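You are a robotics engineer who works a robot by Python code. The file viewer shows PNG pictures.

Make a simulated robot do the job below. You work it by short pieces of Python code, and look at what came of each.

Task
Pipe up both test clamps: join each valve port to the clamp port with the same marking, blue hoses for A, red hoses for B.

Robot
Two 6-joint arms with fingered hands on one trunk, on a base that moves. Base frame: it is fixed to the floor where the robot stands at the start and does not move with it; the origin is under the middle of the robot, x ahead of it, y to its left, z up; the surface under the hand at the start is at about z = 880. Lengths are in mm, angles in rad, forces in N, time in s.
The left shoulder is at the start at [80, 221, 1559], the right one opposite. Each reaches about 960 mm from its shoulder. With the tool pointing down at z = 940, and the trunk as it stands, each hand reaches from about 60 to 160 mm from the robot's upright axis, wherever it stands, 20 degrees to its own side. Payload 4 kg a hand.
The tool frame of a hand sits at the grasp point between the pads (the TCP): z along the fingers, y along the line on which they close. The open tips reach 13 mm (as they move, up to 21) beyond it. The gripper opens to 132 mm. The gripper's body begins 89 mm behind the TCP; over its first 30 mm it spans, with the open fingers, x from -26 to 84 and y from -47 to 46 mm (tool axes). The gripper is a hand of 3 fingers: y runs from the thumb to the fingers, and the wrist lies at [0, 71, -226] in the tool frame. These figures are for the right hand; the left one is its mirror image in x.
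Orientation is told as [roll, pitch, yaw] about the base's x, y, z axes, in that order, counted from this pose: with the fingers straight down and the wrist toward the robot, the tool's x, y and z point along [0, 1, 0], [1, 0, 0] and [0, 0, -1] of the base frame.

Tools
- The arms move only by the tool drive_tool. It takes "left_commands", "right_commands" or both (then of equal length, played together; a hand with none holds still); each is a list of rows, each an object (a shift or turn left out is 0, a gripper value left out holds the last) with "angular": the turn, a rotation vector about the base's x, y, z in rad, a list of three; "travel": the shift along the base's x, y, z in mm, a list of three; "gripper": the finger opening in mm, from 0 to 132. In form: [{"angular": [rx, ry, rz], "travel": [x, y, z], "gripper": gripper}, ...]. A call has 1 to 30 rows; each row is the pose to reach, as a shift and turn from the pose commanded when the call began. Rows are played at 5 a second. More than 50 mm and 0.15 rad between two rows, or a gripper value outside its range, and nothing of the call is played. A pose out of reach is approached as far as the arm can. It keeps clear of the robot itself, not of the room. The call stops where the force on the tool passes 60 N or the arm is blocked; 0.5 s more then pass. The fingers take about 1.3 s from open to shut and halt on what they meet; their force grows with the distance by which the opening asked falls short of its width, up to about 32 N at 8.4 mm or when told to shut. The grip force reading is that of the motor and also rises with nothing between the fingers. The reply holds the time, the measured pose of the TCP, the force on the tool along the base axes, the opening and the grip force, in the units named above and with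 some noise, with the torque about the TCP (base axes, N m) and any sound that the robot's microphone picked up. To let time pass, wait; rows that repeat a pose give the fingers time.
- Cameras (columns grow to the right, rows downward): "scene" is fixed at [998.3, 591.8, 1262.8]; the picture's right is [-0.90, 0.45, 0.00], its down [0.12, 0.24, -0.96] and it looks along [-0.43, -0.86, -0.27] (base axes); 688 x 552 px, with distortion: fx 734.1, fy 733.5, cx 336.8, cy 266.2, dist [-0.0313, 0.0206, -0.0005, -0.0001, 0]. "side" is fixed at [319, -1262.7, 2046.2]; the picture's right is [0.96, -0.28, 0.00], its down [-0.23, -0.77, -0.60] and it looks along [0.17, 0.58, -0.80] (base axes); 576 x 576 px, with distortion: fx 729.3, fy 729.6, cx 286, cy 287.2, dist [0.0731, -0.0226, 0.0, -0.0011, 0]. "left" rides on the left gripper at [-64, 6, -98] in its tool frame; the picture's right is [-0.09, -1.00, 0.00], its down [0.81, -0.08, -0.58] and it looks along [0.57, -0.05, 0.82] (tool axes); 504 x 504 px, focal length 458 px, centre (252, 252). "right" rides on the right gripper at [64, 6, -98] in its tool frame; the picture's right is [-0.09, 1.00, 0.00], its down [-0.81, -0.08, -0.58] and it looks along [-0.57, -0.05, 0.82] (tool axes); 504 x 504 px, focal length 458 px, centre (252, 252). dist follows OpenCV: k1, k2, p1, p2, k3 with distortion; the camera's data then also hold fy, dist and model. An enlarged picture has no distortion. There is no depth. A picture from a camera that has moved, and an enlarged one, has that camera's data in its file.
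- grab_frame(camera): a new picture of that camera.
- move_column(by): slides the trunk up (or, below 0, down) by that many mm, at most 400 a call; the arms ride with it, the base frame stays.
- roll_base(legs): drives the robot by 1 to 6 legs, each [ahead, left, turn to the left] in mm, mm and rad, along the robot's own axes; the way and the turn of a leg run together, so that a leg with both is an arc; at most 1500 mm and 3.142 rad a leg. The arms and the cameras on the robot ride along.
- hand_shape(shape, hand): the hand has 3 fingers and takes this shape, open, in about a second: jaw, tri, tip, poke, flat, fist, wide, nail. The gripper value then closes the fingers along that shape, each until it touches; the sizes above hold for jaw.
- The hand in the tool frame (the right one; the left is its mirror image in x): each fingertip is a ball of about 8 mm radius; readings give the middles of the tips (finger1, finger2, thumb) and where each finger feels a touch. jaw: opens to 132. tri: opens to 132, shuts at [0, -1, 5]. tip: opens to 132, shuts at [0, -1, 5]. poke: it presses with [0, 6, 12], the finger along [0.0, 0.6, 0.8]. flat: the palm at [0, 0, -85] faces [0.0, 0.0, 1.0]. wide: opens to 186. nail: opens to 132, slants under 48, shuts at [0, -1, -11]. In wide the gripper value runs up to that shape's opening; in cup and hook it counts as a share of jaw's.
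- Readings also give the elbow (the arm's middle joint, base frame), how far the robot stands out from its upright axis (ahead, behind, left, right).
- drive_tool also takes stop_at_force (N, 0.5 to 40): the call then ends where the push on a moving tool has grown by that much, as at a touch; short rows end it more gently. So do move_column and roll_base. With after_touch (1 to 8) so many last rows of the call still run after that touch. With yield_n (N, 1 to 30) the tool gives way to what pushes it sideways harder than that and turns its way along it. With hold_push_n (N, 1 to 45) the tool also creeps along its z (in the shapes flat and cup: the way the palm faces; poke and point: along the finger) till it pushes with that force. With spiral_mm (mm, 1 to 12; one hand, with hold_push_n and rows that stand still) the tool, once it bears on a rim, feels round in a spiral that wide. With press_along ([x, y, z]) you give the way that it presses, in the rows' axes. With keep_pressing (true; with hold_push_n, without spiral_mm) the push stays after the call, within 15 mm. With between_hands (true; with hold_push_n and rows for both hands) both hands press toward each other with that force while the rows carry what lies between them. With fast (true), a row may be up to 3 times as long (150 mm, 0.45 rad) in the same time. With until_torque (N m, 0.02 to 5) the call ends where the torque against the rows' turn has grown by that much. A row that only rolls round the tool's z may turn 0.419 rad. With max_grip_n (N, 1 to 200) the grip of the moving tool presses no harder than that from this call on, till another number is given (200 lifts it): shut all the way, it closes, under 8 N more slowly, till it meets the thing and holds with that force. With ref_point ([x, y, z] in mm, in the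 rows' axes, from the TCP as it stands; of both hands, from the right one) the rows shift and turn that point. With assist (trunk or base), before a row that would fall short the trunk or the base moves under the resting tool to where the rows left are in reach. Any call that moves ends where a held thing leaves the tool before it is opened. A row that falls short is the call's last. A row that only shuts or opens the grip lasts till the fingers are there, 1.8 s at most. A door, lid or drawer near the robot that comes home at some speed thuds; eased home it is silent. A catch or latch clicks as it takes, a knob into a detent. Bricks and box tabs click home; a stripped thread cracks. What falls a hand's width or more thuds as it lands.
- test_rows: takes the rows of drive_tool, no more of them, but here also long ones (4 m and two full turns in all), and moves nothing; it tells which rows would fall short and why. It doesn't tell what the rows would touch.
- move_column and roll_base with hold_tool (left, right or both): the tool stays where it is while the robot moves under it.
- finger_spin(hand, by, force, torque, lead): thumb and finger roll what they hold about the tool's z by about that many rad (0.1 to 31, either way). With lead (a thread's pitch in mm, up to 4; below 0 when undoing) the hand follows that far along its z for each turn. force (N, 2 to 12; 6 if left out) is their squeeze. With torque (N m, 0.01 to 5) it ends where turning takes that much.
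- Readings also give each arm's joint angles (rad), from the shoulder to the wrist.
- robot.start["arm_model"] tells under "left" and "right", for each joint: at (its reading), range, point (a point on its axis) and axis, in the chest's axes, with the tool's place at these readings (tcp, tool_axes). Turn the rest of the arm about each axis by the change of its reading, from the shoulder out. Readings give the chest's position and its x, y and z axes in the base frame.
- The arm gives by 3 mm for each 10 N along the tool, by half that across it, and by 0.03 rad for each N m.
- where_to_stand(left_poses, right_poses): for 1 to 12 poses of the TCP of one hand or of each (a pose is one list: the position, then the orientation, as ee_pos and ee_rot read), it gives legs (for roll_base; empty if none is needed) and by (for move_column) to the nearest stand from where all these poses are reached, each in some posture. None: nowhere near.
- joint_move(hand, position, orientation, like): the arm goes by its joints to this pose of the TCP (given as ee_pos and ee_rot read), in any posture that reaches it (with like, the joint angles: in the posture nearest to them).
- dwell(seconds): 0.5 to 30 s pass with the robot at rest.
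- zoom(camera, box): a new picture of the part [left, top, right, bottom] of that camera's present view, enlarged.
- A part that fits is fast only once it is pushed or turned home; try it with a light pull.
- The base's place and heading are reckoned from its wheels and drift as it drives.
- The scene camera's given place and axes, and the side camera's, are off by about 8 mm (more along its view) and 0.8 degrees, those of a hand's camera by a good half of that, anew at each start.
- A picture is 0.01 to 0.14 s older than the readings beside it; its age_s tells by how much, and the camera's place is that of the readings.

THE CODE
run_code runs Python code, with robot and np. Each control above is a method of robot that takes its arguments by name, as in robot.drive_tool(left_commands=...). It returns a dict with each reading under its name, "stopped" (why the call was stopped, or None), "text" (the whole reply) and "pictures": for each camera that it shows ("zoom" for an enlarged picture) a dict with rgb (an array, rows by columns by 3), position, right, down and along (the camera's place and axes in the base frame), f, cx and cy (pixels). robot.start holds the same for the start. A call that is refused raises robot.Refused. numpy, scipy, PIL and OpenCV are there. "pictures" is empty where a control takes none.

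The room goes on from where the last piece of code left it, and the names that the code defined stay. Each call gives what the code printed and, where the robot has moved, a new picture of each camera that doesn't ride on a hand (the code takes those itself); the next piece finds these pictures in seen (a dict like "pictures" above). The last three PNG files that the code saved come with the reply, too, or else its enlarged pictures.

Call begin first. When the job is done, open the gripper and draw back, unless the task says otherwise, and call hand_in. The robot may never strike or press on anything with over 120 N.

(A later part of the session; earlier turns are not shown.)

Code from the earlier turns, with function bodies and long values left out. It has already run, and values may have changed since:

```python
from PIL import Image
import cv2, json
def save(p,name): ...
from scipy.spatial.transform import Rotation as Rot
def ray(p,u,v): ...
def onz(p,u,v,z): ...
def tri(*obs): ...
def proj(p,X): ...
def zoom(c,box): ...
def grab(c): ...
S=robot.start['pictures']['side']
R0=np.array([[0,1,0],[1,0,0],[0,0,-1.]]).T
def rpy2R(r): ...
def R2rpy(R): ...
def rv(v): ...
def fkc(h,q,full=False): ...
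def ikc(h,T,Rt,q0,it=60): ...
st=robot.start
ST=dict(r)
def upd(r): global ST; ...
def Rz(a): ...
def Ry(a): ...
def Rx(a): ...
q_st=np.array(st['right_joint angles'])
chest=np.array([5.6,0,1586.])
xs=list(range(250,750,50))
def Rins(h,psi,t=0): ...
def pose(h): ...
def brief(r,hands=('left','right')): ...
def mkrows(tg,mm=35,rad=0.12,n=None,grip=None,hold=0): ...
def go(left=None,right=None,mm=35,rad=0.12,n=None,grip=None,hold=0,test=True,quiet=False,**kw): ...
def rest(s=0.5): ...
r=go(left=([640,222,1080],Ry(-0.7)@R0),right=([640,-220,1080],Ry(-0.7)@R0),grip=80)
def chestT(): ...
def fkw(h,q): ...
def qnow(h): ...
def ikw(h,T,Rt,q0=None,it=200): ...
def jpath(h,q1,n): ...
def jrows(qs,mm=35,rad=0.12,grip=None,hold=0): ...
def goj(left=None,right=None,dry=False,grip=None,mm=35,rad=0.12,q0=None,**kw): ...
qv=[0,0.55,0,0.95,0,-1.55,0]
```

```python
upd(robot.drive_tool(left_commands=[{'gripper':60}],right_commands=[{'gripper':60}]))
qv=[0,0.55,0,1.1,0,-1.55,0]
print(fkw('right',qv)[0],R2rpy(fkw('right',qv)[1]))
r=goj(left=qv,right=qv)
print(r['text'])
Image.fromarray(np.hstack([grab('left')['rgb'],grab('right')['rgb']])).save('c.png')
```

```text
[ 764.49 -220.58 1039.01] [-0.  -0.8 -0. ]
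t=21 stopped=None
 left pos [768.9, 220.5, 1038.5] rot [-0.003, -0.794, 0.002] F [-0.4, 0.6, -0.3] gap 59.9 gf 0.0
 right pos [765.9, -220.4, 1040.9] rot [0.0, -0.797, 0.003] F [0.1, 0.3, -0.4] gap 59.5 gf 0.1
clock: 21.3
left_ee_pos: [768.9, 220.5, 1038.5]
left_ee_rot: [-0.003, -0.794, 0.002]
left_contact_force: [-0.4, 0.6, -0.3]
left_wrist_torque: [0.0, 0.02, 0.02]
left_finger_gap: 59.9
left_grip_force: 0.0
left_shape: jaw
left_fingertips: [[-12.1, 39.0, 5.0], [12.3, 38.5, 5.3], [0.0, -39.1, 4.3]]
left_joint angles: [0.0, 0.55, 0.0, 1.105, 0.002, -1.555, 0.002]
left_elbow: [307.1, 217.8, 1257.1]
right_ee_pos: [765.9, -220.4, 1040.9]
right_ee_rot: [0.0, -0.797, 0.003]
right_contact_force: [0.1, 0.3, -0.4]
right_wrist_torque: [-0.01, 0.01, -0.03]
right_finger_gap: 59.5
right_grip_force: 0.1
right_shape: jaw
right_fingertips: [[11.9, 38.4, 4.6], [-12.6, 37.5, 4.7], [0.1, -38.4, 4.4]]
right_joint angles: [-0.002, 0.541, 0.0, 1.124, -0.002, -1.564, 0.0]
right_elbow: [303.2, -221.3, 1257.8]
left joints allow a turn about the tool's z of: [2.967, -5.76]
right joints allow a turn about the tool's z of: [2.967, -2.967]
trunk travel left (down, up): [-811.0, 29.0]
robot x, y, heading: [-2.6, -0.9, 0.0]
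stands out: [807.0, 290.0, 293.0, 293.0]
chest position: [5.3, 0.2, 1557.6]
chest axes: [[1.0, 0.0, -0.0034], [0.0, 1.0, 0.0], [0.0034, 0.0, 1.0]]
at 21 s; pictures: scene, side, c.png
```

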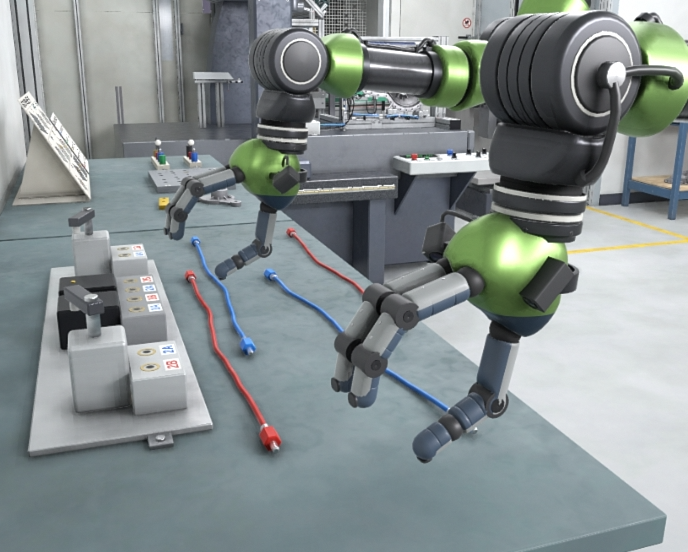

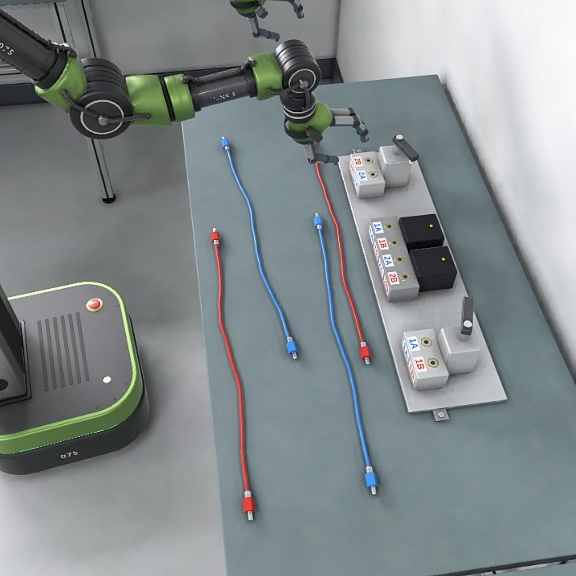

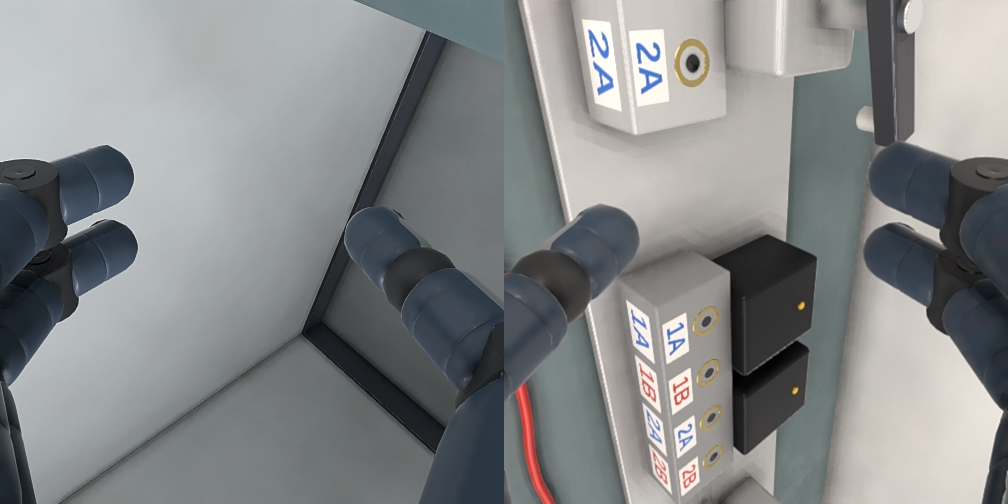

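```python
def camtool(h):
    s=1 if h=='right' else -1
    al=np.array([-0.573*s,-0.052,0.818]);ri=np.array([-0.092,0.996*s,0]);
    return dict(position=np.array([64.*s,6,-98]),right=ri,down=np.cross(al,ri),along=al,f=458.5,cx=252,cy=252)
ct=camtool('left')
def onx(p,u,v,x):
    o,d=ray(p,u,v);return o+d*(x-o[0])/d[0]
for nm,u,v,x in [('tip',183,178,-12),('dip',98,175,-22),('pip',-5,243,-23),('ttip',305,228,0),('tdip',355,270,0),('tpip',470,320,-11)]:
    print(nm,onx(ct,u,v,x))
print('base front',onz(S,147,380,250),'table edge',onz(S,184,120,895),onz(S,226,570,910))
V0=grab('right')
r=upd(robot.roll_base(legs=[[-40,-200,-0.138]]));brief(r);print(r['robot x, y, heading'])
Image.fromarray(np.hstack([grab('left')['rgb'],grab('right')['rgb']])).save('c.png')
```

```text
tip [-12.    18.57   6.02]
dip [-22.    32.54 -15.75]
pip [-23.    40.21 -42.13]
ttip [  0.   -14.1    6.44]
tdip [  0.   -24.53 -10.88]
tpip [-11.   -37.76 -38.27]
base front [ 237.16 -166.73  250.  ] table edge [474.15 113.82 895.  ] [ 325.62 -924.55  910.  ]
t=24 stopped=None
 left pos [736.0, -79.8, 1038.9] rot [0.0, -0.793, -0.131] F [0.8, -0.1, 0.4] gap 59.9 gf 0.0
 right pos [676.9, -515.5, 1040.2] rot [-0.001, -0.795, -0.13] F [-0.1, -0.6, -0.2] gap 59.5 gf 0.0
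[-51.0, -195.0, -0.131]
at 24 s; pictures: scene, side, c.png
```

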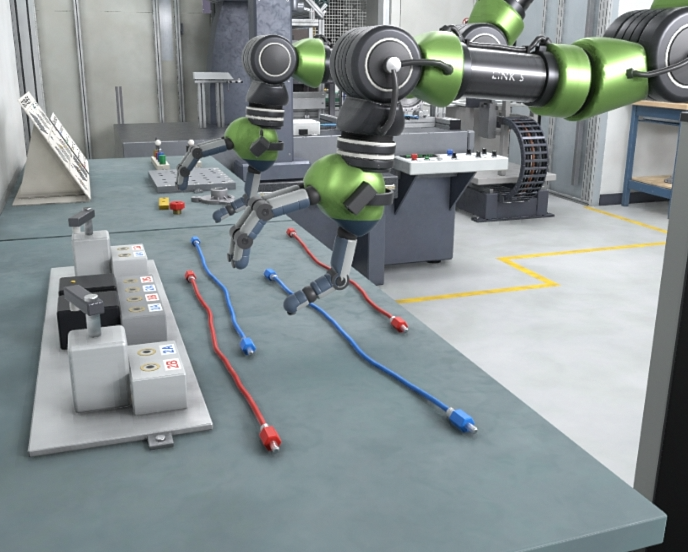

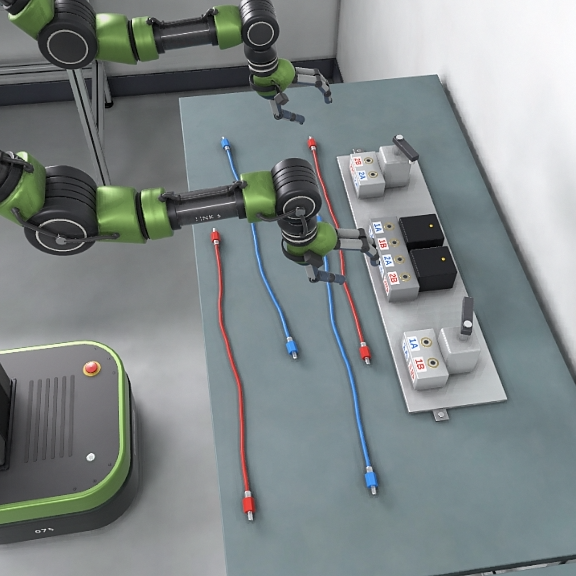

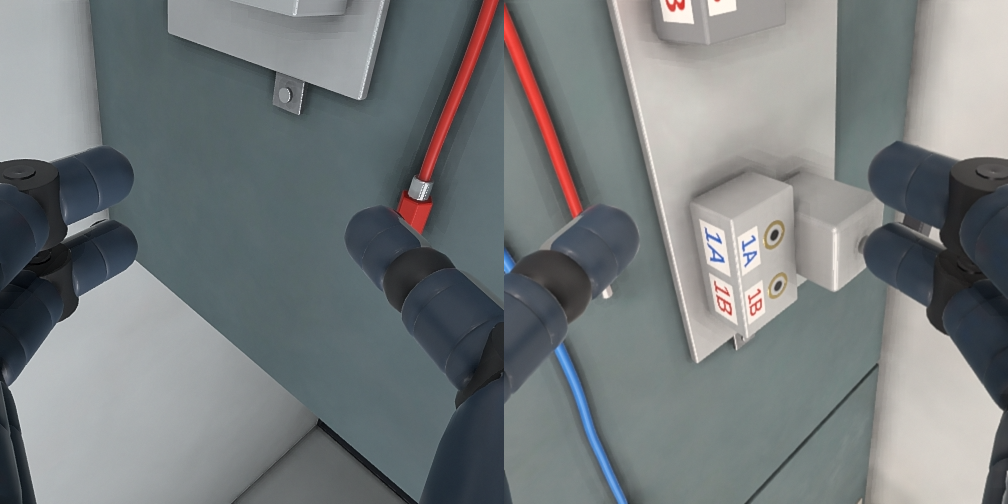

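```python
H0=-0.135
def B(x,y,z):
    bx,by,bh=ST['robot x, y, heading'];return Rz(bh)@np.array([x,y,z],float)+[bx,by,0]
def toB(p):
    bx,by,bh=ST['robot x, y, heading'];return Rz(-bh)@(np.array(p,float)-[bx,by,0])
qR=[-0.03,0.09,0,1.3,1.87,-0.71,-0.39]
for h,y in (('right',-160),('left',160)):
    for q0 in (qR,[0.03,0.09,0,1.3,-1.87,-0.71,0.39]):
        q,e,P=ikw(h,B(680,y,1160),Rins(h,H0),q0);print(h,q,e,P[2])
goj(left=(B(680,160,1160),Rins('left',H0)),right=(B(680,-160,1160),Rins('right',H0)),q0={'left':qR,'right':qR},dry=True)
```

```text
right [ 0.02 -0.02  0.    1.64  1.51 -0.71  0.08] 0.004554093759883384 [  26.64 -431.87 1182.85]
right [ 0.02 -0.02  0.    1.64  1.51 -0.71  0.08] 0.010145352976465677 [  26.63 -431.87 1182.85]
left [ 0.04 -0.02  0.    1.64  1.51 -0.74  0.08] 0.005004708871251533 [  85.16    7.46 1183.61]
left [-0.   -0.03  0.    1.36 -2.86 -0.73 -0.37] 491.91380616674877 [  80.9     6.87 1183.29]
left [ 0.04 -0.02  0.    1.64  1.51 -0.74  0.08]
[[733.0, -99.0, 1037.0], [729.0, -116.0, 1038.0], [724.0, -131.0, 1041.0], [720.0, -145.0, 1047.0], [714.0, -156.0, 1055.0], [709.0, -164.0, 1065.0], [703.0, -170.0, 1076.0], [697.0, -173.0, 1087.0], [690.0, -173.0, 1100.0], [684.0, -171.0, 1112.0], [676.0, -166.0, 1123.0], [669.0, -159.0, 1135.0], [661.0, -149.0, 1144.0], [653.0, -138.0, 1153.0], [644.0, -125.0, 1160.0]]
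right [ 0.02 -0.02  0.    1.64  1.51 -0.71  0.08]
[[679.0, -496.0, 1038.0], [680.0, -477.0, 1039.0], [680.0, -460.0, 1043.0], [679.0, -445.0, 1049.0], [677.0, -433.0, 1058.0], [674.0, -423.0, 1067.0], [670.0, -415.0, 1078.0], [665.0, -410.0, 1090.0], [659.0, -408.0, 1102.0], [652.0, -409.0, 1114.0], [644.0, -411.0, 1126.0], [635.0, -417.0, 1136.0], [625.0, -424.0, 1146.0], [614.0, -432.0, 1154.0], [602.0, -442.0, 1160.0]]
every row is in reach
left fingertips at the last pose, as now bent (base frame): [[655.0, -87.0, 1171.0], [655.0, -87.0, 1147.0], [644.0, -163.0, 1160.0]]
right fingertips at the last pose, as now bent (base frame): [[603.0, -480.0, 1171.0], [603.0, -480.0, 1147.0], [613.0, -403.0, 1159.0]]
at 24 s; pictures: scene, side
```

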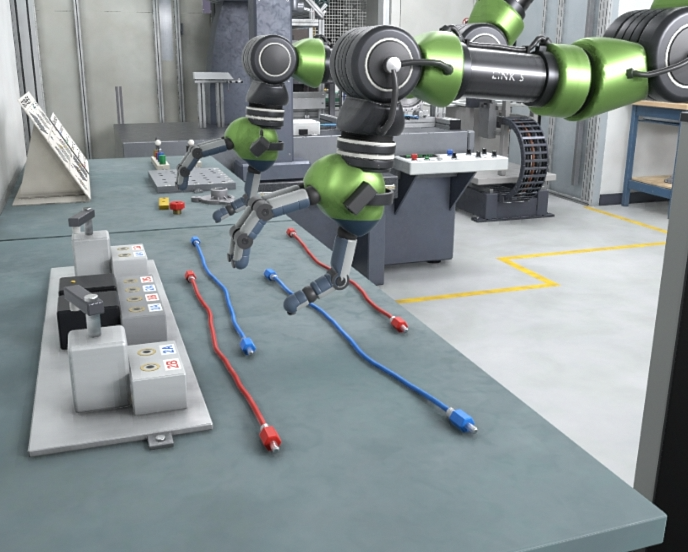

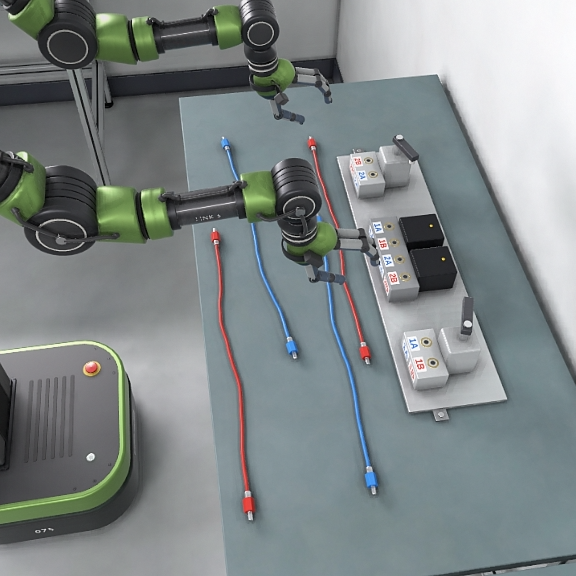

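```python
goj(left=(B(680,160,1160),Rins('left',H0)),right=(B(680,-160,1160),Rins('right',H0)),q0={'left':qR,'right':qR})
r=upd(robot.roll_base(legs=[[150,-50,0]]));brief(r);print(r['robot x, y, heading'])
r=upd(robot.move_column(by=-100));brief(r)
Image.fromarray(np.hstack([grab('left')['rgb'],grab('right')['rgb']])).save('c.png')
```

```text
t=28 stopped=None
 left pos [645.1, -122.5, 1160.4] rot [-1.57, -0.005, 1.434] F [-0.3, -0.3, -0.1] gap 59.9 gf 0.1
 right pos [603.1, -441.2, 1158.8] rot [1.565, 0.003, -1.705] F [0.1, 0.0, -0.2] gap 59.5 gf 0.1
t=30 stopped=None
 left pos [793.1, -192.6, 1157.6] rot [-1.57, -0.004, 1.434] F [-1.2, -0.1, -0.8] gap 59.9 gf 0.1
 right pos [748.8, -508.0, 1157.7] rot [1.564, 0.001, -1.701] F [0.4, 0.0, -0.2] gap 59.5 gf 0.0
[91.2, -262.8, -0.134]
t=32 stopped=None
 left pos [789.7, -191.0, 1060.6] rot [-1.571, -0.004, 1.434] F [-0.8, 0.5, -0.2] gap 59.9 gf 0.0
 right pos [747.2, -507.8, 1058.5] rot [1.566, 0.001, -1.701] F [0.6, -0.4, -0.3] gap 59.5 gf 0.0
at 32 s; pictures: scene, side, c.png
```

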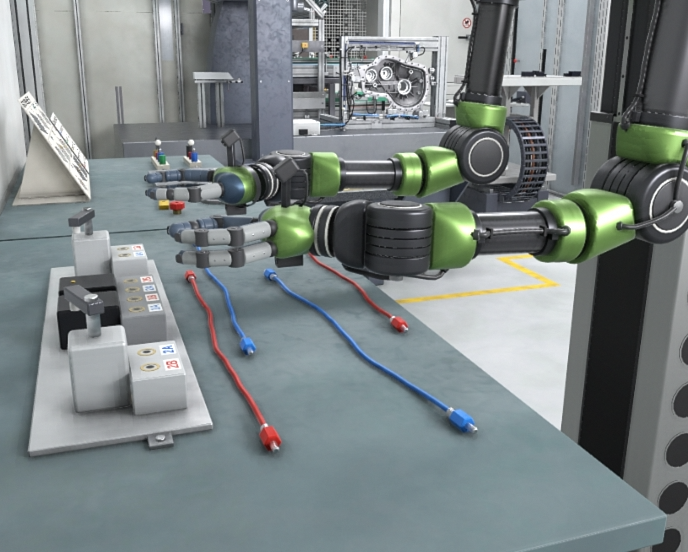

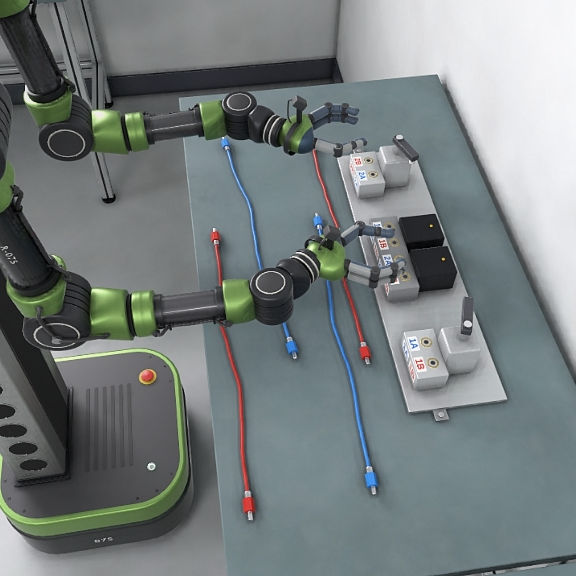

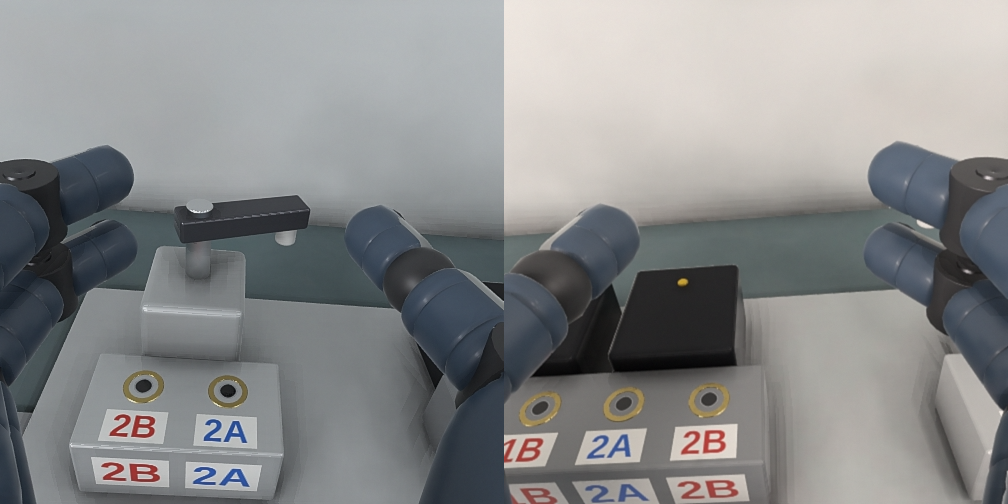

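```python
PORT0={'c2B':[838,-178.5,935],'c2A':[832,-223,935],'v1A':[811,-374,938],'v1B':[805,-419,938],'v2A':[799,-463,938],'v2B':[793,-506,938],'c1A':[772,-656,935],'c1B':[766,-699,935]}
def rings(p,minpx=10):
    im=cv2.GaussianBlur(p['rgb'],(0,0),0.8).astype(float)
    g=(im[...,0]+im[...,1])/2-im[...,2]
    m=((g/(im.mean(2)+20)>0.22)&(np.abs(im[...,0]-im[...,1])<0.3*im[...,0])&(im[...,1]>60)).astype(np.uint8)
    m=cv2.morphologyEx(m,cv2.MORPH_CLOSE,np.ones((5,5),np.uint8))
    cs,_=cv2.findContours(m,cv2.RETR_EXTERNAL,cv2.CHAIN_APPROX_NONE);out=[]
    for c in cs:
        if len(c)<30:continue
        e=cv2.fitEllipse(c)
        if min(e[1])<minpx: continue
        a=np.pi/4*e[1][0]*e[1][1];ar=cv2.contourArea(c)
        x,y,w,hh=cv2.boundingRect(c)
        if abs(ar/a-1)<0.06 and x>0 and y>0 and x+w<m.shape[1] and y+hh<m.shape[0]: out.append(e)
    return out
for h in ('left','right'):
    p=grab(h)
    for e in rings(p): print(h,np.round(e[0],1),np.round(e[1],1),onz(p,*e[0],935))
z=zoom('left',[110,330,270,490]);print(z['rgb'].shape,z['f'],z['cx'],z['cy'])
for e in rings(z): print(np.round(e[0],1),np.round(e[1],1),onz(z,*e[0],935))
save(z,'a.png')
```

```text
left [227.5 391.3] [30.9 37.5] [ 837.54 -196.42  935.  ]
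left [143.1 386.4] [30.5 39.2] [ 843.41 -154.86  935.  ]
right [ 35.7 408.5] [28.1 45.8] [ 807.15 -393.33  935.  ]
right [119.4 404. ] [30.6 43.6] [ 801.24 -436.34  935.  ]
right [204.6 399.8] [33.  41.3] [ 795.16 -479.18  935.  ]
(504, 504, 3) 1444.2 447.3 -245.7
[371.1 194.2] [101.7 122.9] [ 837.31 -196.58  935.  ]
[105.2 178.7] [100.3 128.8] [ 843.19 -155.03  935.  ]
at 32 s; pictures: a.png
```

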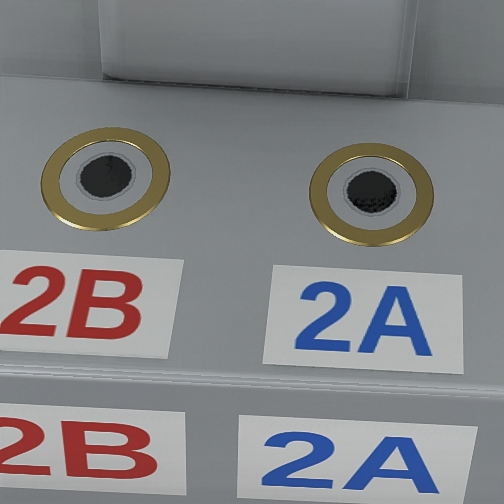

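```python
PORT0={'c2B':[843,-155,935],'c2A':[837,-197,935],'v1A':[813,-350,935],'v1B':[807,-393,935],'v2A':[801,-436,935],'v2B':[795,-479,935],'c1A':[774,-630,935],'c1B':[768,-673,935]}
OBS={'left':[],'right':[]}
def slim(p): return {k:v for k,v in p.items() if k!='rgb'}
def observe(h,P=None,tol=18):
    P=P or PORT0
    p=grab(h);out=[]
    for e in rings(p):
        X=onz(p,*e[0],935)
        k=min(P,key=lambda k:np.linalg.norm(np.array(P[k])[:2]-X[:2]))
        if np.linalg.norm(np.array(P[k])[:2]-X[:2])<tol: out.append((k,slim(p),e))
    return out,p
nv=np.array([np.cos(H0),np.sin(H0),0]);uv=np.array([-np.sin(H0),np.cos(H0),0]);zv=np.array([0,0,1.])
cen={'left':np.array([840,-176,935.]),'right':np.array([801,-450,935.])}
views=[(-50,0,100,0,0,0),(-40,0,80,0,0.25,0),(-40,0,80,0.35,0.1,0),(-60,0,70,0.3,0,0.3),(-60,0,70,-0.3,0,0.3),(-40,10,90,-0.35,0.3,-0.3),(-70,20,120,0,0.4,-0.3),(-100,0,70,0,0,0),(-35,0,60,0,0,0),(-50,0,110,0,0,0)]
mont=[]
for dn,du,dz,psi,t,ro in views:
    tg={}
    for h,s in (('left',-1),('right',1)):
        Rr=Rins(h,H0+s*psi,t)@Rz(s*ro)
        tg[h]=(cen[h]+dn*nv-s*du*uv+dz*zv,Rr)
    try: go(**tg,grip=70,hold=2,quiet=True)
    except RuntimeError as ex: print('skip',str(ex)[:200]);continue
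    row=[]
    for h in tg:
        o,p=observe(h);OBS[h]+=o;row.append(cv2.resize(p['rgb'],(200,200)))
        print(h,[(k,onz(pp,*e[0],935)[:2].round(1).tolist()) for k,pp,e in o])
    mont.append(np.vstack(row))
Image.fromarray(np.hstack(mont)).save('a.png')
```

```text
left [('c2A', [837.8, -194.6]), ('c2B', [843.5, -153.5])]
right [('v1A', [813.1, -348.9]), ('v1B', [807.0, -391.5]), ('v2A', [800.8, -434.0]), ('v2B', [794.8, -476.4])]
left [('c2A', [837.1, -194.9]), ('c2B', [842.8, -154.0])]
right [('v1B', [807.9, -392.1]), ('v2A', [801.7, -434.7]), ('v2B', [795.4, -477.3])]
left [('c2B', [842.9, -154.1]), ('c2A', [837.3, -194.6])]
right [('v2B', [795.6, -478.3]), ('v2A', [801.7, -435.8]), ('v1B', [807.8, -393.1]), ('v1A', [814.0, -350.3])]
left [('c2A', [832.6, -194.3])]
right [('v1A', [812.0, -350.2]), ('v1B', [805.6, -393.3]), ('v2A', [799.3, -436.1])]
skip right hand would fall short: row 6, 7, 8 (row 6: joint 4 at its end (1 is at the shoulder); short by 1.0 mm and 0.052 rad; another posture of the arm reaches the last pose; with assist the robot looks
left [('c2A', [836.3, -193.6]), ('c2B', [842.1, -152.6])]
right [('v2A', [803.8, -434.3]), ('v2B', [797.8, -477.1])]
left [('c2B', [841.7, -152.3])]
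right [('v2B', [796.1, -476.5]), ('v2A', [802.1, -433.7])]
left [('c2A', [831.9, -193.7]), ('c2B', [837.5, -153.0])]
right [('v1B', [806.3, -392.6]), ('v2A', [799.9, -435.5]), ('v2B', [793.4, -478.1])]
left [('c2A', [835.4, -194.9]), ('c2B', [841.0, -154.3])]
right [('v1B', [806.1, -390.9]), ('v2A', [799.9, -433.2]), ('v2B', [793.7, -475.2])]
left [('c2A', [837.5, -193.4]), ('c2B', [843.3, -151.9])]
right [('v1A', [813.7, -348.9]), ('v1B', [807.6, -391.9]), ('v2A', [801.4, -434.8]), ('v2B', [795.3, -477.5])]
at 47 s; pictures: scene, side, a.png
```

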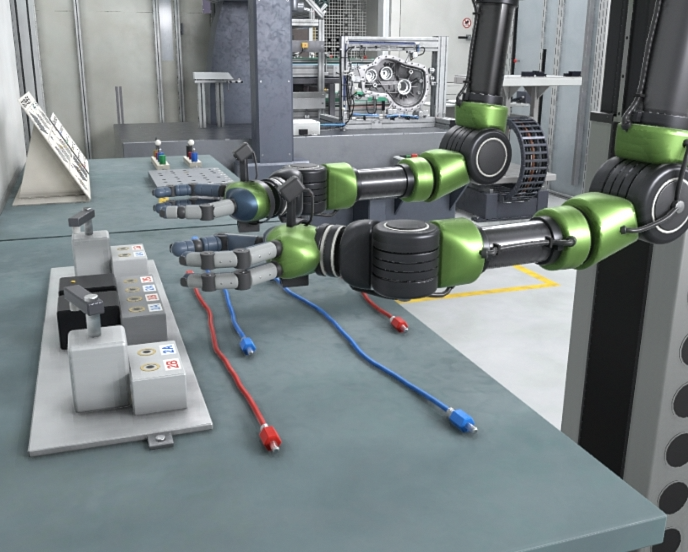

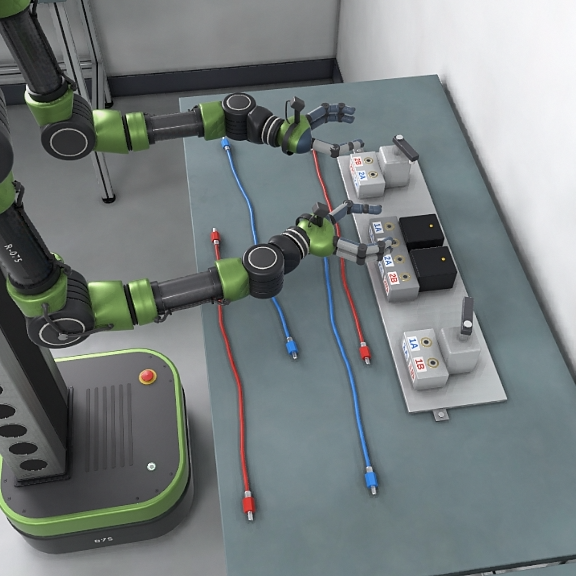

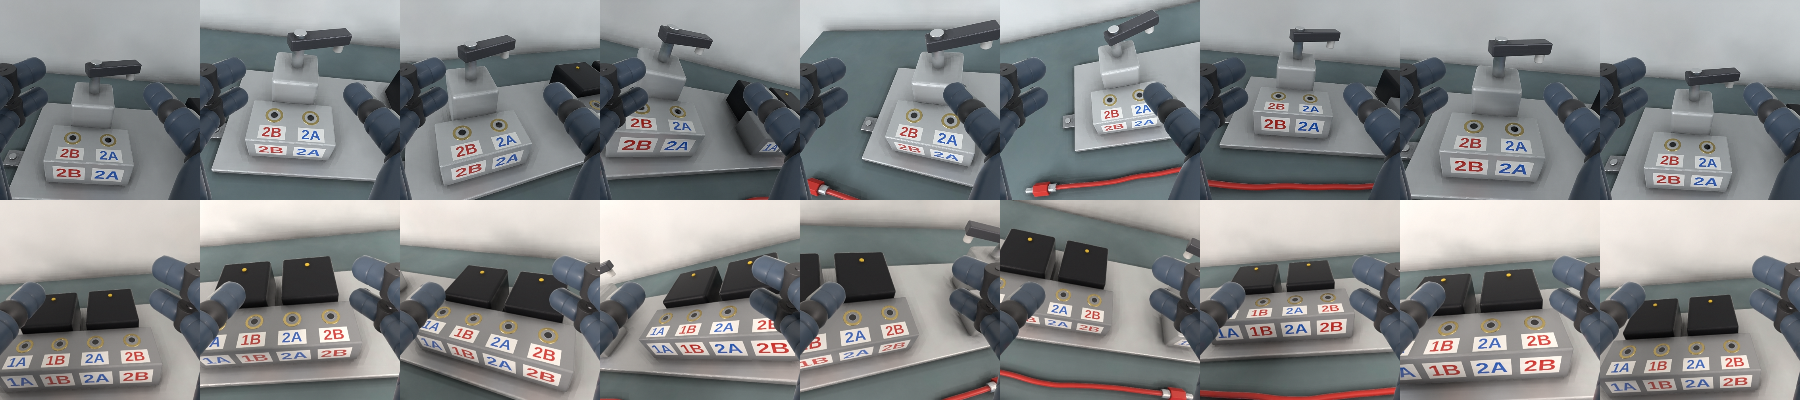

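```python
from scipy.optimize import least_squares
CAL={'left':np.zeros(6),'right':np.zeros(6)}
def cor(p,c):
    M=np.array([p['right'],p['down'],p['along']]).T
    M2=M@rv(c[3:]);q=dict(p);q['position']=np.array(p['position'])+M@c[:3];q['right'],q['down'],q['along']=M2.T;return q
def ringres(p,e,X,Rr=10.):
    th=np.linspace(0,2*np.pi,16,endpoint=False)
    pts=np.array([proj(p,X+Rr*np.array([np.cos(a),np.sin(a),0])) for a in th],np.float32)
    # centre of projected circle (analytic enough: midpoint correction)
    A=np.c_[pts[:,0]**2,pts[:,0]*pts[:,1],pts[:,1]**2,pts[:,0],pts[:,1]]
    return pts
def projc(p,X,Rr=10.):
    M=np.array([p['right'],p['down'],p['along']]);K=np.array([[p['f'],0,p['cx']],[0,p['f'],p['cy']],[0,0,1]])
    Hh=K@np.c_[M[:,0],M[:,1],M@(np.array(X)-p['position'])]
    Cs=Hh@np.diag([Rr**2,Rr**2,-1])@Hh.T;Cs/=-Cs[2,2]
    c=-Cs[:2,2];Sg=Cs[:2,:2]+np.outer(c,c);w=np.sqrt(np.abs(np.linalg.eigvalsh(Sg)))
    return c,2*w
for h in ('left','right'):
    ks=sorted({k for k,_,_ in OBS[h]})
    def f(x):
        c=x[:6];z=x[6];Rr=x[7];res=[]
        for k,p,e in OBS[h]:
            i=ks.index(k);X=np.r_[x[8+2*i:10+2*i],z]
            cc,w=projc(cor(p,c),X,Rr);res+=list((cc-e[0])/1.5)+list((w-np.sort(e[1]))/1.5)
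        return np.r_[res,c[:3]/3,c[3:]/0.006]
    x0=np.r_[np.zeros(6),935,10,np.concatenate([PORT0[k][:2] for k in ks])]
    s=least_squares(f,x0,x_scale=np.r_[1,1,1,.01,.01,.01,np.ones(len(x0)-6)]);x=s.x
    cov=np.linalg.inv(s.jac.T@s.jac)
    print(h,'cam',x[:3],x[3:6]*1000,'z',x[6],'R',x[7],dict(zip(ks,x[8:].reshape(-1,2).round(1).tolist())),'rms',np.sqrt(np.mean(s.fun[:-6]**2))*1.5)
    print(np.sqrt(np.diag(cov)))
    CAL[h]=x[:6]
```

```text
left cam [ 0.59  0.36 -7.94] [ 0.38  5.73 -4.84] z 930.8376622463601 R 9.818633502080585 {'c2A': [838.1, -197.9], 'c2B': [844.1, -154.5]} rms 0.8797984678293995
[1.65 1.77 1.39 0.   0.   0.   1.74 0.12 1.26 1.45 1.26 1.44]
right cam [ 1.09 -0.88  0.99] [-2.83 -6.87 -5.06] z 931.5049424135606 R 10.186028313019355 {'v1A': [816.9, -346.9], 'v1B': [811.0, -390.6], 'v2A': [805.2, -434.2], 'v2B': [799.4, -477.7]} rms 0.8310224613137064
[1.36 1.46 1.09 0.   0.   0.   1.34 0.1  1.26 1.38 1.12 1.17 1.01 1.1  0.98 1.18]
at 47 s; pictures: none, as the robot has not moved
```

```python
def cam(h): return cor(grab(h),CAL[h])
def czoom(h,box): return cor(zoom(h,box),CAL[h])
for y in (-290,-350):
  for pit in (0,-0.1):
    for x in range(480,680,20):
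        ok=[]
        for dz in range(-740,-460,10):
            q,e,P=ikc('right',np.array([x-5.6,y,dz]),Ry(pit)@R0,q_st)
            if e<0.3 and q[3]>0.2: ok.append(dz)
        print(y,pit,x,(min(ok),max(ok)) if ok else None)
```

```text
-290 0 480 (-740, -700)
-290 0 500 (-740, -690)
-290 0 520 (-730, -680)
-290 0 540 (-700, -660)
-290 0 560 (-680, -650)
-290 0 580 (-660, -630)
-290 0 600 (-630, -610)
-290 0 620 (-600, -590)
-290 0 640 (-560, -560)
-290 0 660 None
-290 -0.1 480 (-740, -680)
-290 -0.1 500 (-740, -680)
-290 -0.1 520 (-740, -670)
-290 -0.1 540 (-730, -660)
-290 -0.1 560 (-710, -650)
-290 -0.1 580 (-690, -630)
-290 -0.1 600 (-670, -620)
-290 -0.1 620 (-640, -600)
-290 -0.1 640 (-610, -580)
-290 -0.1 660 (-570, -560)
-350 0 480 (-740, -690)
-350 0 500 (-730, -680)
-350 0 520 (-710, -670)
-350 0 540 (-690, -650)
-350 0 560 (-670, -640)
-350 0 580 (-640, -620)
-350 0 600 (-610, -600)
-350 0 620 (-580, -580)
-350 0 640 (-550, -550)
-350 0 660 None
-350 -0.1 480 (-740, -670)
-350 -0.1 500 (-740, -670)
-350 -0.1 520 (-740, -660)
-350 -0.1 540 (-720, -650)
-350 -0.1 560 (-700, -640)
-350 -0.1 580 (-680, -620)
-350 -0.1 600 (-650, -610)
-350 -0.1 620 (-620, -590)
-350 -0.1 640 (-590, -570)
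-350 -0.1 660 (-560, -540)
at 47 s; pictures: none, as the robot has not moved
```

```python
def NU(n,u,z): return n*nv+u*uv+z*zv
def nu(p): return np.array([np.dot(p,nv),np.dot(p,uv),p[2]])
r=upd(robot.move_column(by=125));print(r['trunk travel left (down, up)'])
def Rpick(yaw,pit=0): return Rz(yaw)@Ry(pit)@R0
qP=[0,0.5,0,0.7,0,-1.8,0]
tg=dict(left=(NU(750,50,1010),Rpick(H0,-0.7)),right=(NU(750,-480,1010),Rpick(H0,-0.7)))
for h in tg: print(ikw(h,*tg[h],qP)[:2])
goj(**tg,q0={'left':qP,'right':qP},dry=True)
```

```text
[-836.0, 4.0]
(array([ 0.17,  0.21,  0.  ,  1.49, -0.  , -1.7 , -0.17]), np.float64(0.03496083106818359))
(array([ 0.03,  0.18,  0.  ,  1.53,  0.  , -1.71, -0.02]), np.float64(0.02620280207496338))
left [ 0.17  0.21  0.    1.49 -0.   -1.7  -0.17]
[[791.0, -180.0, 1163.0], [791.0, -188.0, 1157.0], [790.0, -194.0, 1148.0], [789.0, -197.0, 1138.0], [788.0, -199.0, 1126.0], [786.0, -198.0, 1113.0], [785.0, -195.0, 1100.0], [783.0, -188.0, 1086.0], [780.0, -179.0, 1072.0], [777.0, -168.0, 1058.0], [774.0, -153.0, 1046.0], [771.0, -137.0, 1035.0], [766.0, -118.0, 1025.0], [762.0, -97.0, 1018.0], [756.0, -75.0, 1013.0], [750.0, -51.0, 1010.0]]
right [ 0.03  0.18  0.    1.53  0.   -1.71 -0.02]
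[[752.0, -433.0, 1171.0], [753.0, -425.0, 1168.0], [754.0, -418.0, 1161.0], [754.0, -413.0, 1153.0], [754.0, -411.0, 1142.0], [752.0, -412.0, 1129.0], [750.0, -415.0, 1114.0], [747.0, -422.0, 1099.0], [743.0, -432.0, 1083.0], [737.0, -445.0, 1068.0], [731.0, -462.0, 1054.0], [723.0, -481.0, 1040.0], [714.0, -502.0, 1029.0], [704.0, -526.0, 1020.0], [692.0, -551.0, 1014.0], [679.0, -577.0, 1010.0]]
every row is in reach
left fingertips at the last pose, as now bent (base frame): [[784.0, -67.0, 1033.0], [787.0, -43.0, 1033.0], [720.0, -46.0, 979.0]]
right fingertips at the last pose, as now bent (base frame): [[716.0, -570.0, 1035.0], [712.0, -594.0, 1034.0], [648.0, -573.0, 980.0]]
at 49 s; pictures: scene, side
```

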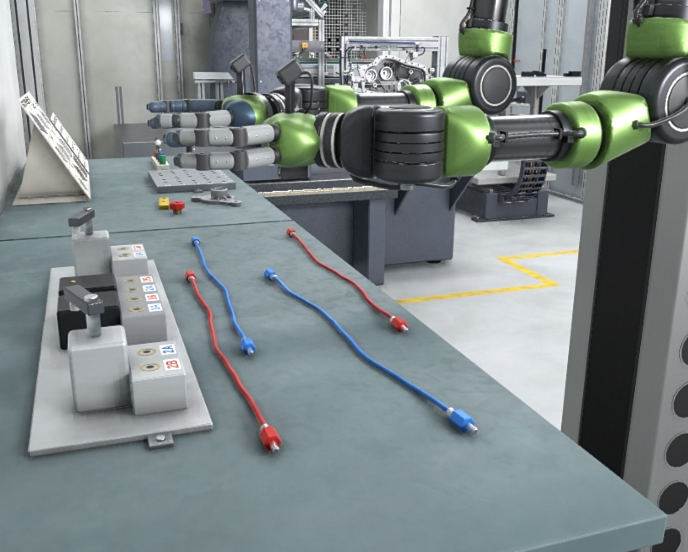

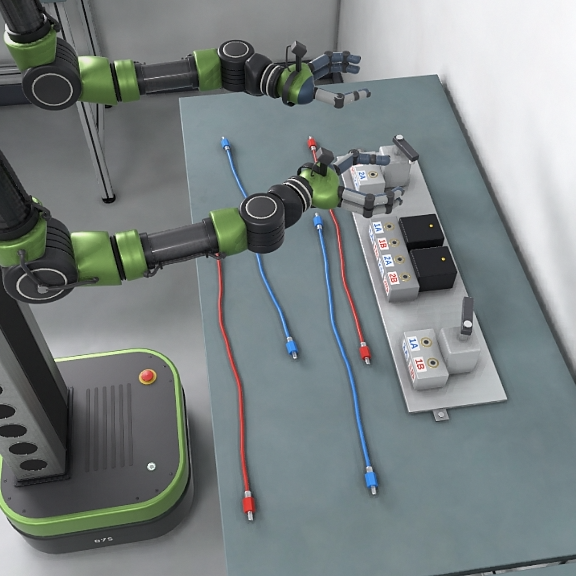

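```python
goj(**tg,q0={'left':qP,'right':qP},grip=60)
def base_to(n,u,**kw):
    d=toB(NU(n,u,0));r=upd(robot.roll_base(legs=[[float(d[0]),float(d[1]),float(H0-ST['robot x, y, heading'][2])]],**kw))
    b=r['robot x, y, heading'];print('base',nu(np.array([b[0],b[1],0])),b[2],r['stopped']);return r
r=base_to(185,-213)
tg=dict(left=(NU(750,60,950),Rpick(H0,-0.45)),right=(NU(740,-490,950),Rpick(H0,-0.45)))
for h in tg: print(ikw(h,*tg[h],qP)[:2])
goj(**tg,dry=True)
Image.fromarray(np.hstack([grab('left')['rgb'],grab('right')['rgb']])).save('c.png')
```

```text
t=53 stopped=None
 left pos [752.2, -51.3, 1013.5] rot [0.009, -0.694, -0.139] F [0.3, -0.2, 0.0] gap 59.4 gf 0.0
 right pos [680.4, -577.6, 1008.6] rot [0.006, -0.698, -0.143] F [-0.2, 0.0, -0.2] gap 59.8 gf 0.1
base [ 185.09 -215.55    0.  ] -0.126 None
(array([ 0.11,  0.21,  0.  ,  1.36, -0.03, -1.82, -0.12]), np.float64(0.0007567266910428603))
(array([ 0.13,  0.18,  0.  ,  1.41, -0.03, -1.83, -0.13]), np.float64(0.0012531551493913749))
left [ 0.11  0.21  0.    1.36 -0.03 -1.82 -0.12]
[[791.0, -31.0, 991.0], [772.0, -36.0, 970.0], [751.0, -41.0, 950.0]]
right [ 0.13  0.18  0.    1.41 -0.03 -1.83 -0.13]
[[714.0, -564.0, 989.0], [691.0, -576.0, 969.0], [667.0, -585.0, 950.0]]
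every row is in reach
left fingertips at the last pose, as now bent (base frame): [[788.0, -57.0, 959.0], [791.0, -33.0, 959.0], [720.0, -36.0, 927.0]]
right fingertips at the last pose, as now bent (base frame): [[708.0, -577.0, 961.0], [705.0, -601.0, 961.0], [638.0, -580.0, 929.0]]
at 55 s; pictures: scene, side, c.png
```

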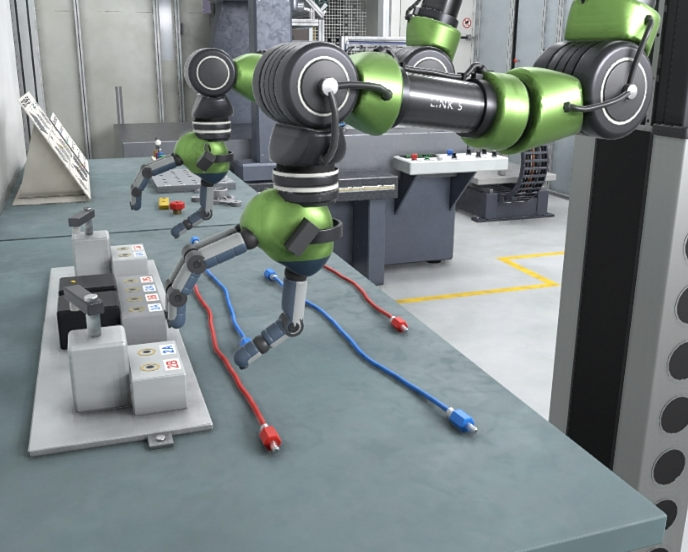

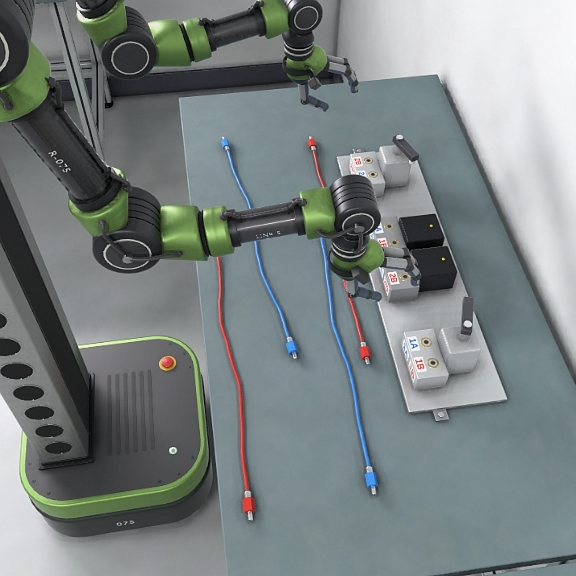

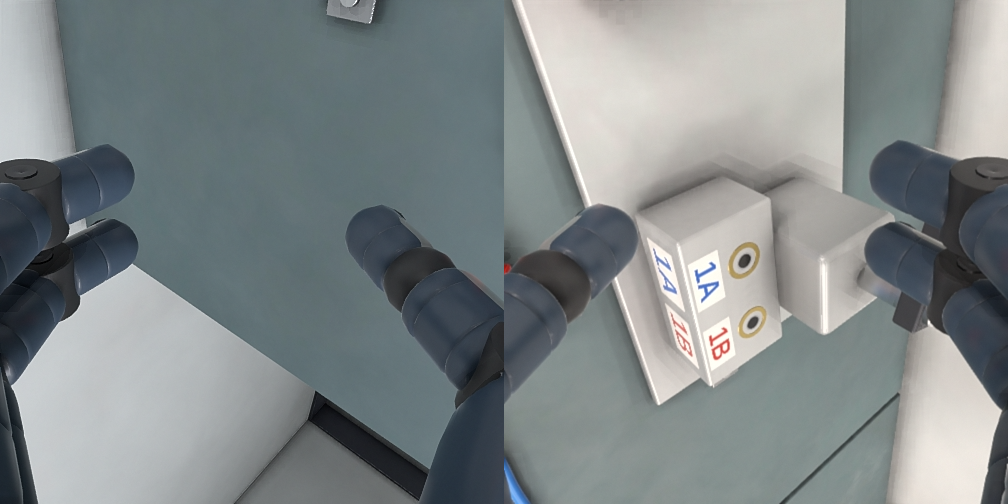

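```python
p=cam('right')
for e in rings(p): print('ring',nu(onz(p,*e[0],931)))
for nm,u,v in [('blk front-left',679-504,244),('front-right',713-504,386),('back-left',769-504,197)]: print(nm,nu(onz(p,u,v,931)))
print('plate edge',nu(onz(p,505-504,0,888)),nu(onz(p,660-504,403,888)))
tg=dict(left=(NU(745,60,950),Rpick(H0,-0.25)),right=(NU(735,-490,950),Rpick(H0,-0.25)))
for h in tg: print(ikw(h,*tg[h],qP)[:2])
goj(**tg)
PL,PR=cam('left'),cam('right')
Image.fromarray(np.hstack([PL['rgb'],PR['rgb']])).save('c.png')
```

```text
ring [ 852.18 -561.76  931.  ]
ring [ 852.52 -518.59  931.  ]
blk front-left [ 819.85 -491.79  931.  ]
front-right [ 819.9  -589.28  931.  ]
back-left [ 873.01 -490.68  931.  ]
plate edge [ 795.8  -393.27  888.  ] [ 800.06 -627.98  888.  ]
(array([ 0.1 ,  0.33,  0.  ,  1.19, -0.05, -1.97, -0.12]), np.float64(0.018309720969479117))
(array([ 0.12,  0.3 ,  0.  ,  1.25, -0.05, -1.99, -0.12]), np.float64(0.04544307692347984))
t=56 stopped=None
 left pos [749.3, -40.4, 948.0] rot [-0.001, -0.247, -0.133] F [-0.6, 0.5, 0.2] gap 59.4 gf 0.1
 right pos [666.6, -584.7, 949.4] rot [-0.002, -0.246, -0.135] F [0.1, 0.8, -0.6] gap 59.8 gf 0.1
at 56 s; pictures: scene, side, c.png
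```

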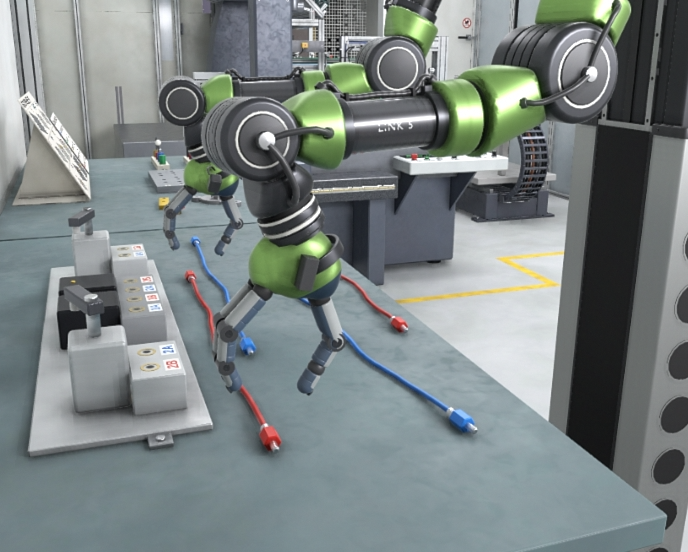

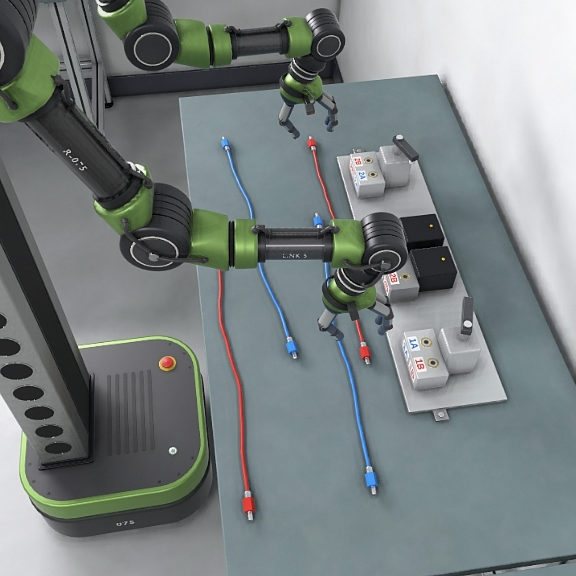

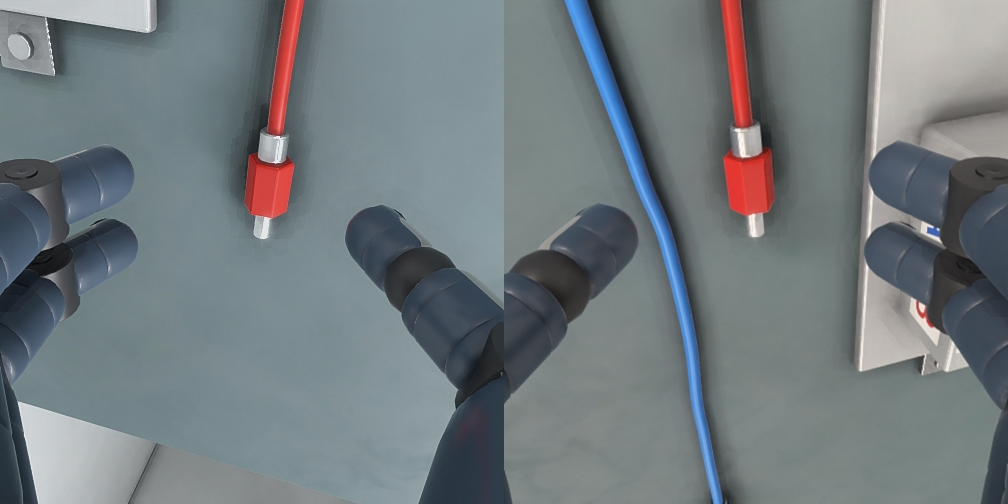

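```python
ZL1=czoom('left',[200,110,340,250]);ZR1=czoom('right',[180,110,320,250])
Image.fromarray(np.hstack([ZL1['rgb'],ZR1['rgb']])).save('a.png')
tg=dict(left=(NU(755,15,935),Rpick(H0,-0.2)),right=(NU(745,-450,935),Rpick(H0,-0.2)))
for h in tg: print(ikw(h,*tg[h],qP)[:2])
goj(**tg);rest()
XL=onz(PL,268,190,890);XR=onz(PR,247,190,890);print(nu(XL),nu(XR))
def zat(h,X,half=70):
    p=cam(h);u,v=proj(p,X);u=np.clip(u,half,504-half);v=np.clip(v,half,504-half);return czoom(h,[u-half,v-half,u+half,v+half])
ZL2=zat('left',XL);ZR2=zat('right',XR)
Image.fromarray(np.hstack([ZL2['rgb'],ZR2['rgb']])).save('b.png')
```

```text
(array([ 0.01,  0.4 ,  0.  ,  1.06, -0.01, -1.95, -0.02]), np.float64(0.0009389995043714689))
(array([ 0.04,  0.36,  0.  ,  1.11, -0.02, -1.97, -0.03]), np.float64(0.0007346073662592913))
t=58 stopped=None
 left pos [751.6, -86.7, 933.7] rot [0.001, -0.197, -0.134] F [-0.6, 0.0, 0.6] gap 59.4 gf 0.1
 right pos [678.0, -544.4, 934.9] rot [0.003, -0.196, -0.136] F [-0.5, 0.3, -0.2] gap 59.8 gf 0.1
[751.82  76.31 890.  ] [ 748.72 -505.61  890.  ]
at 58 s; pictures: scene, side, a.png, b.png
```

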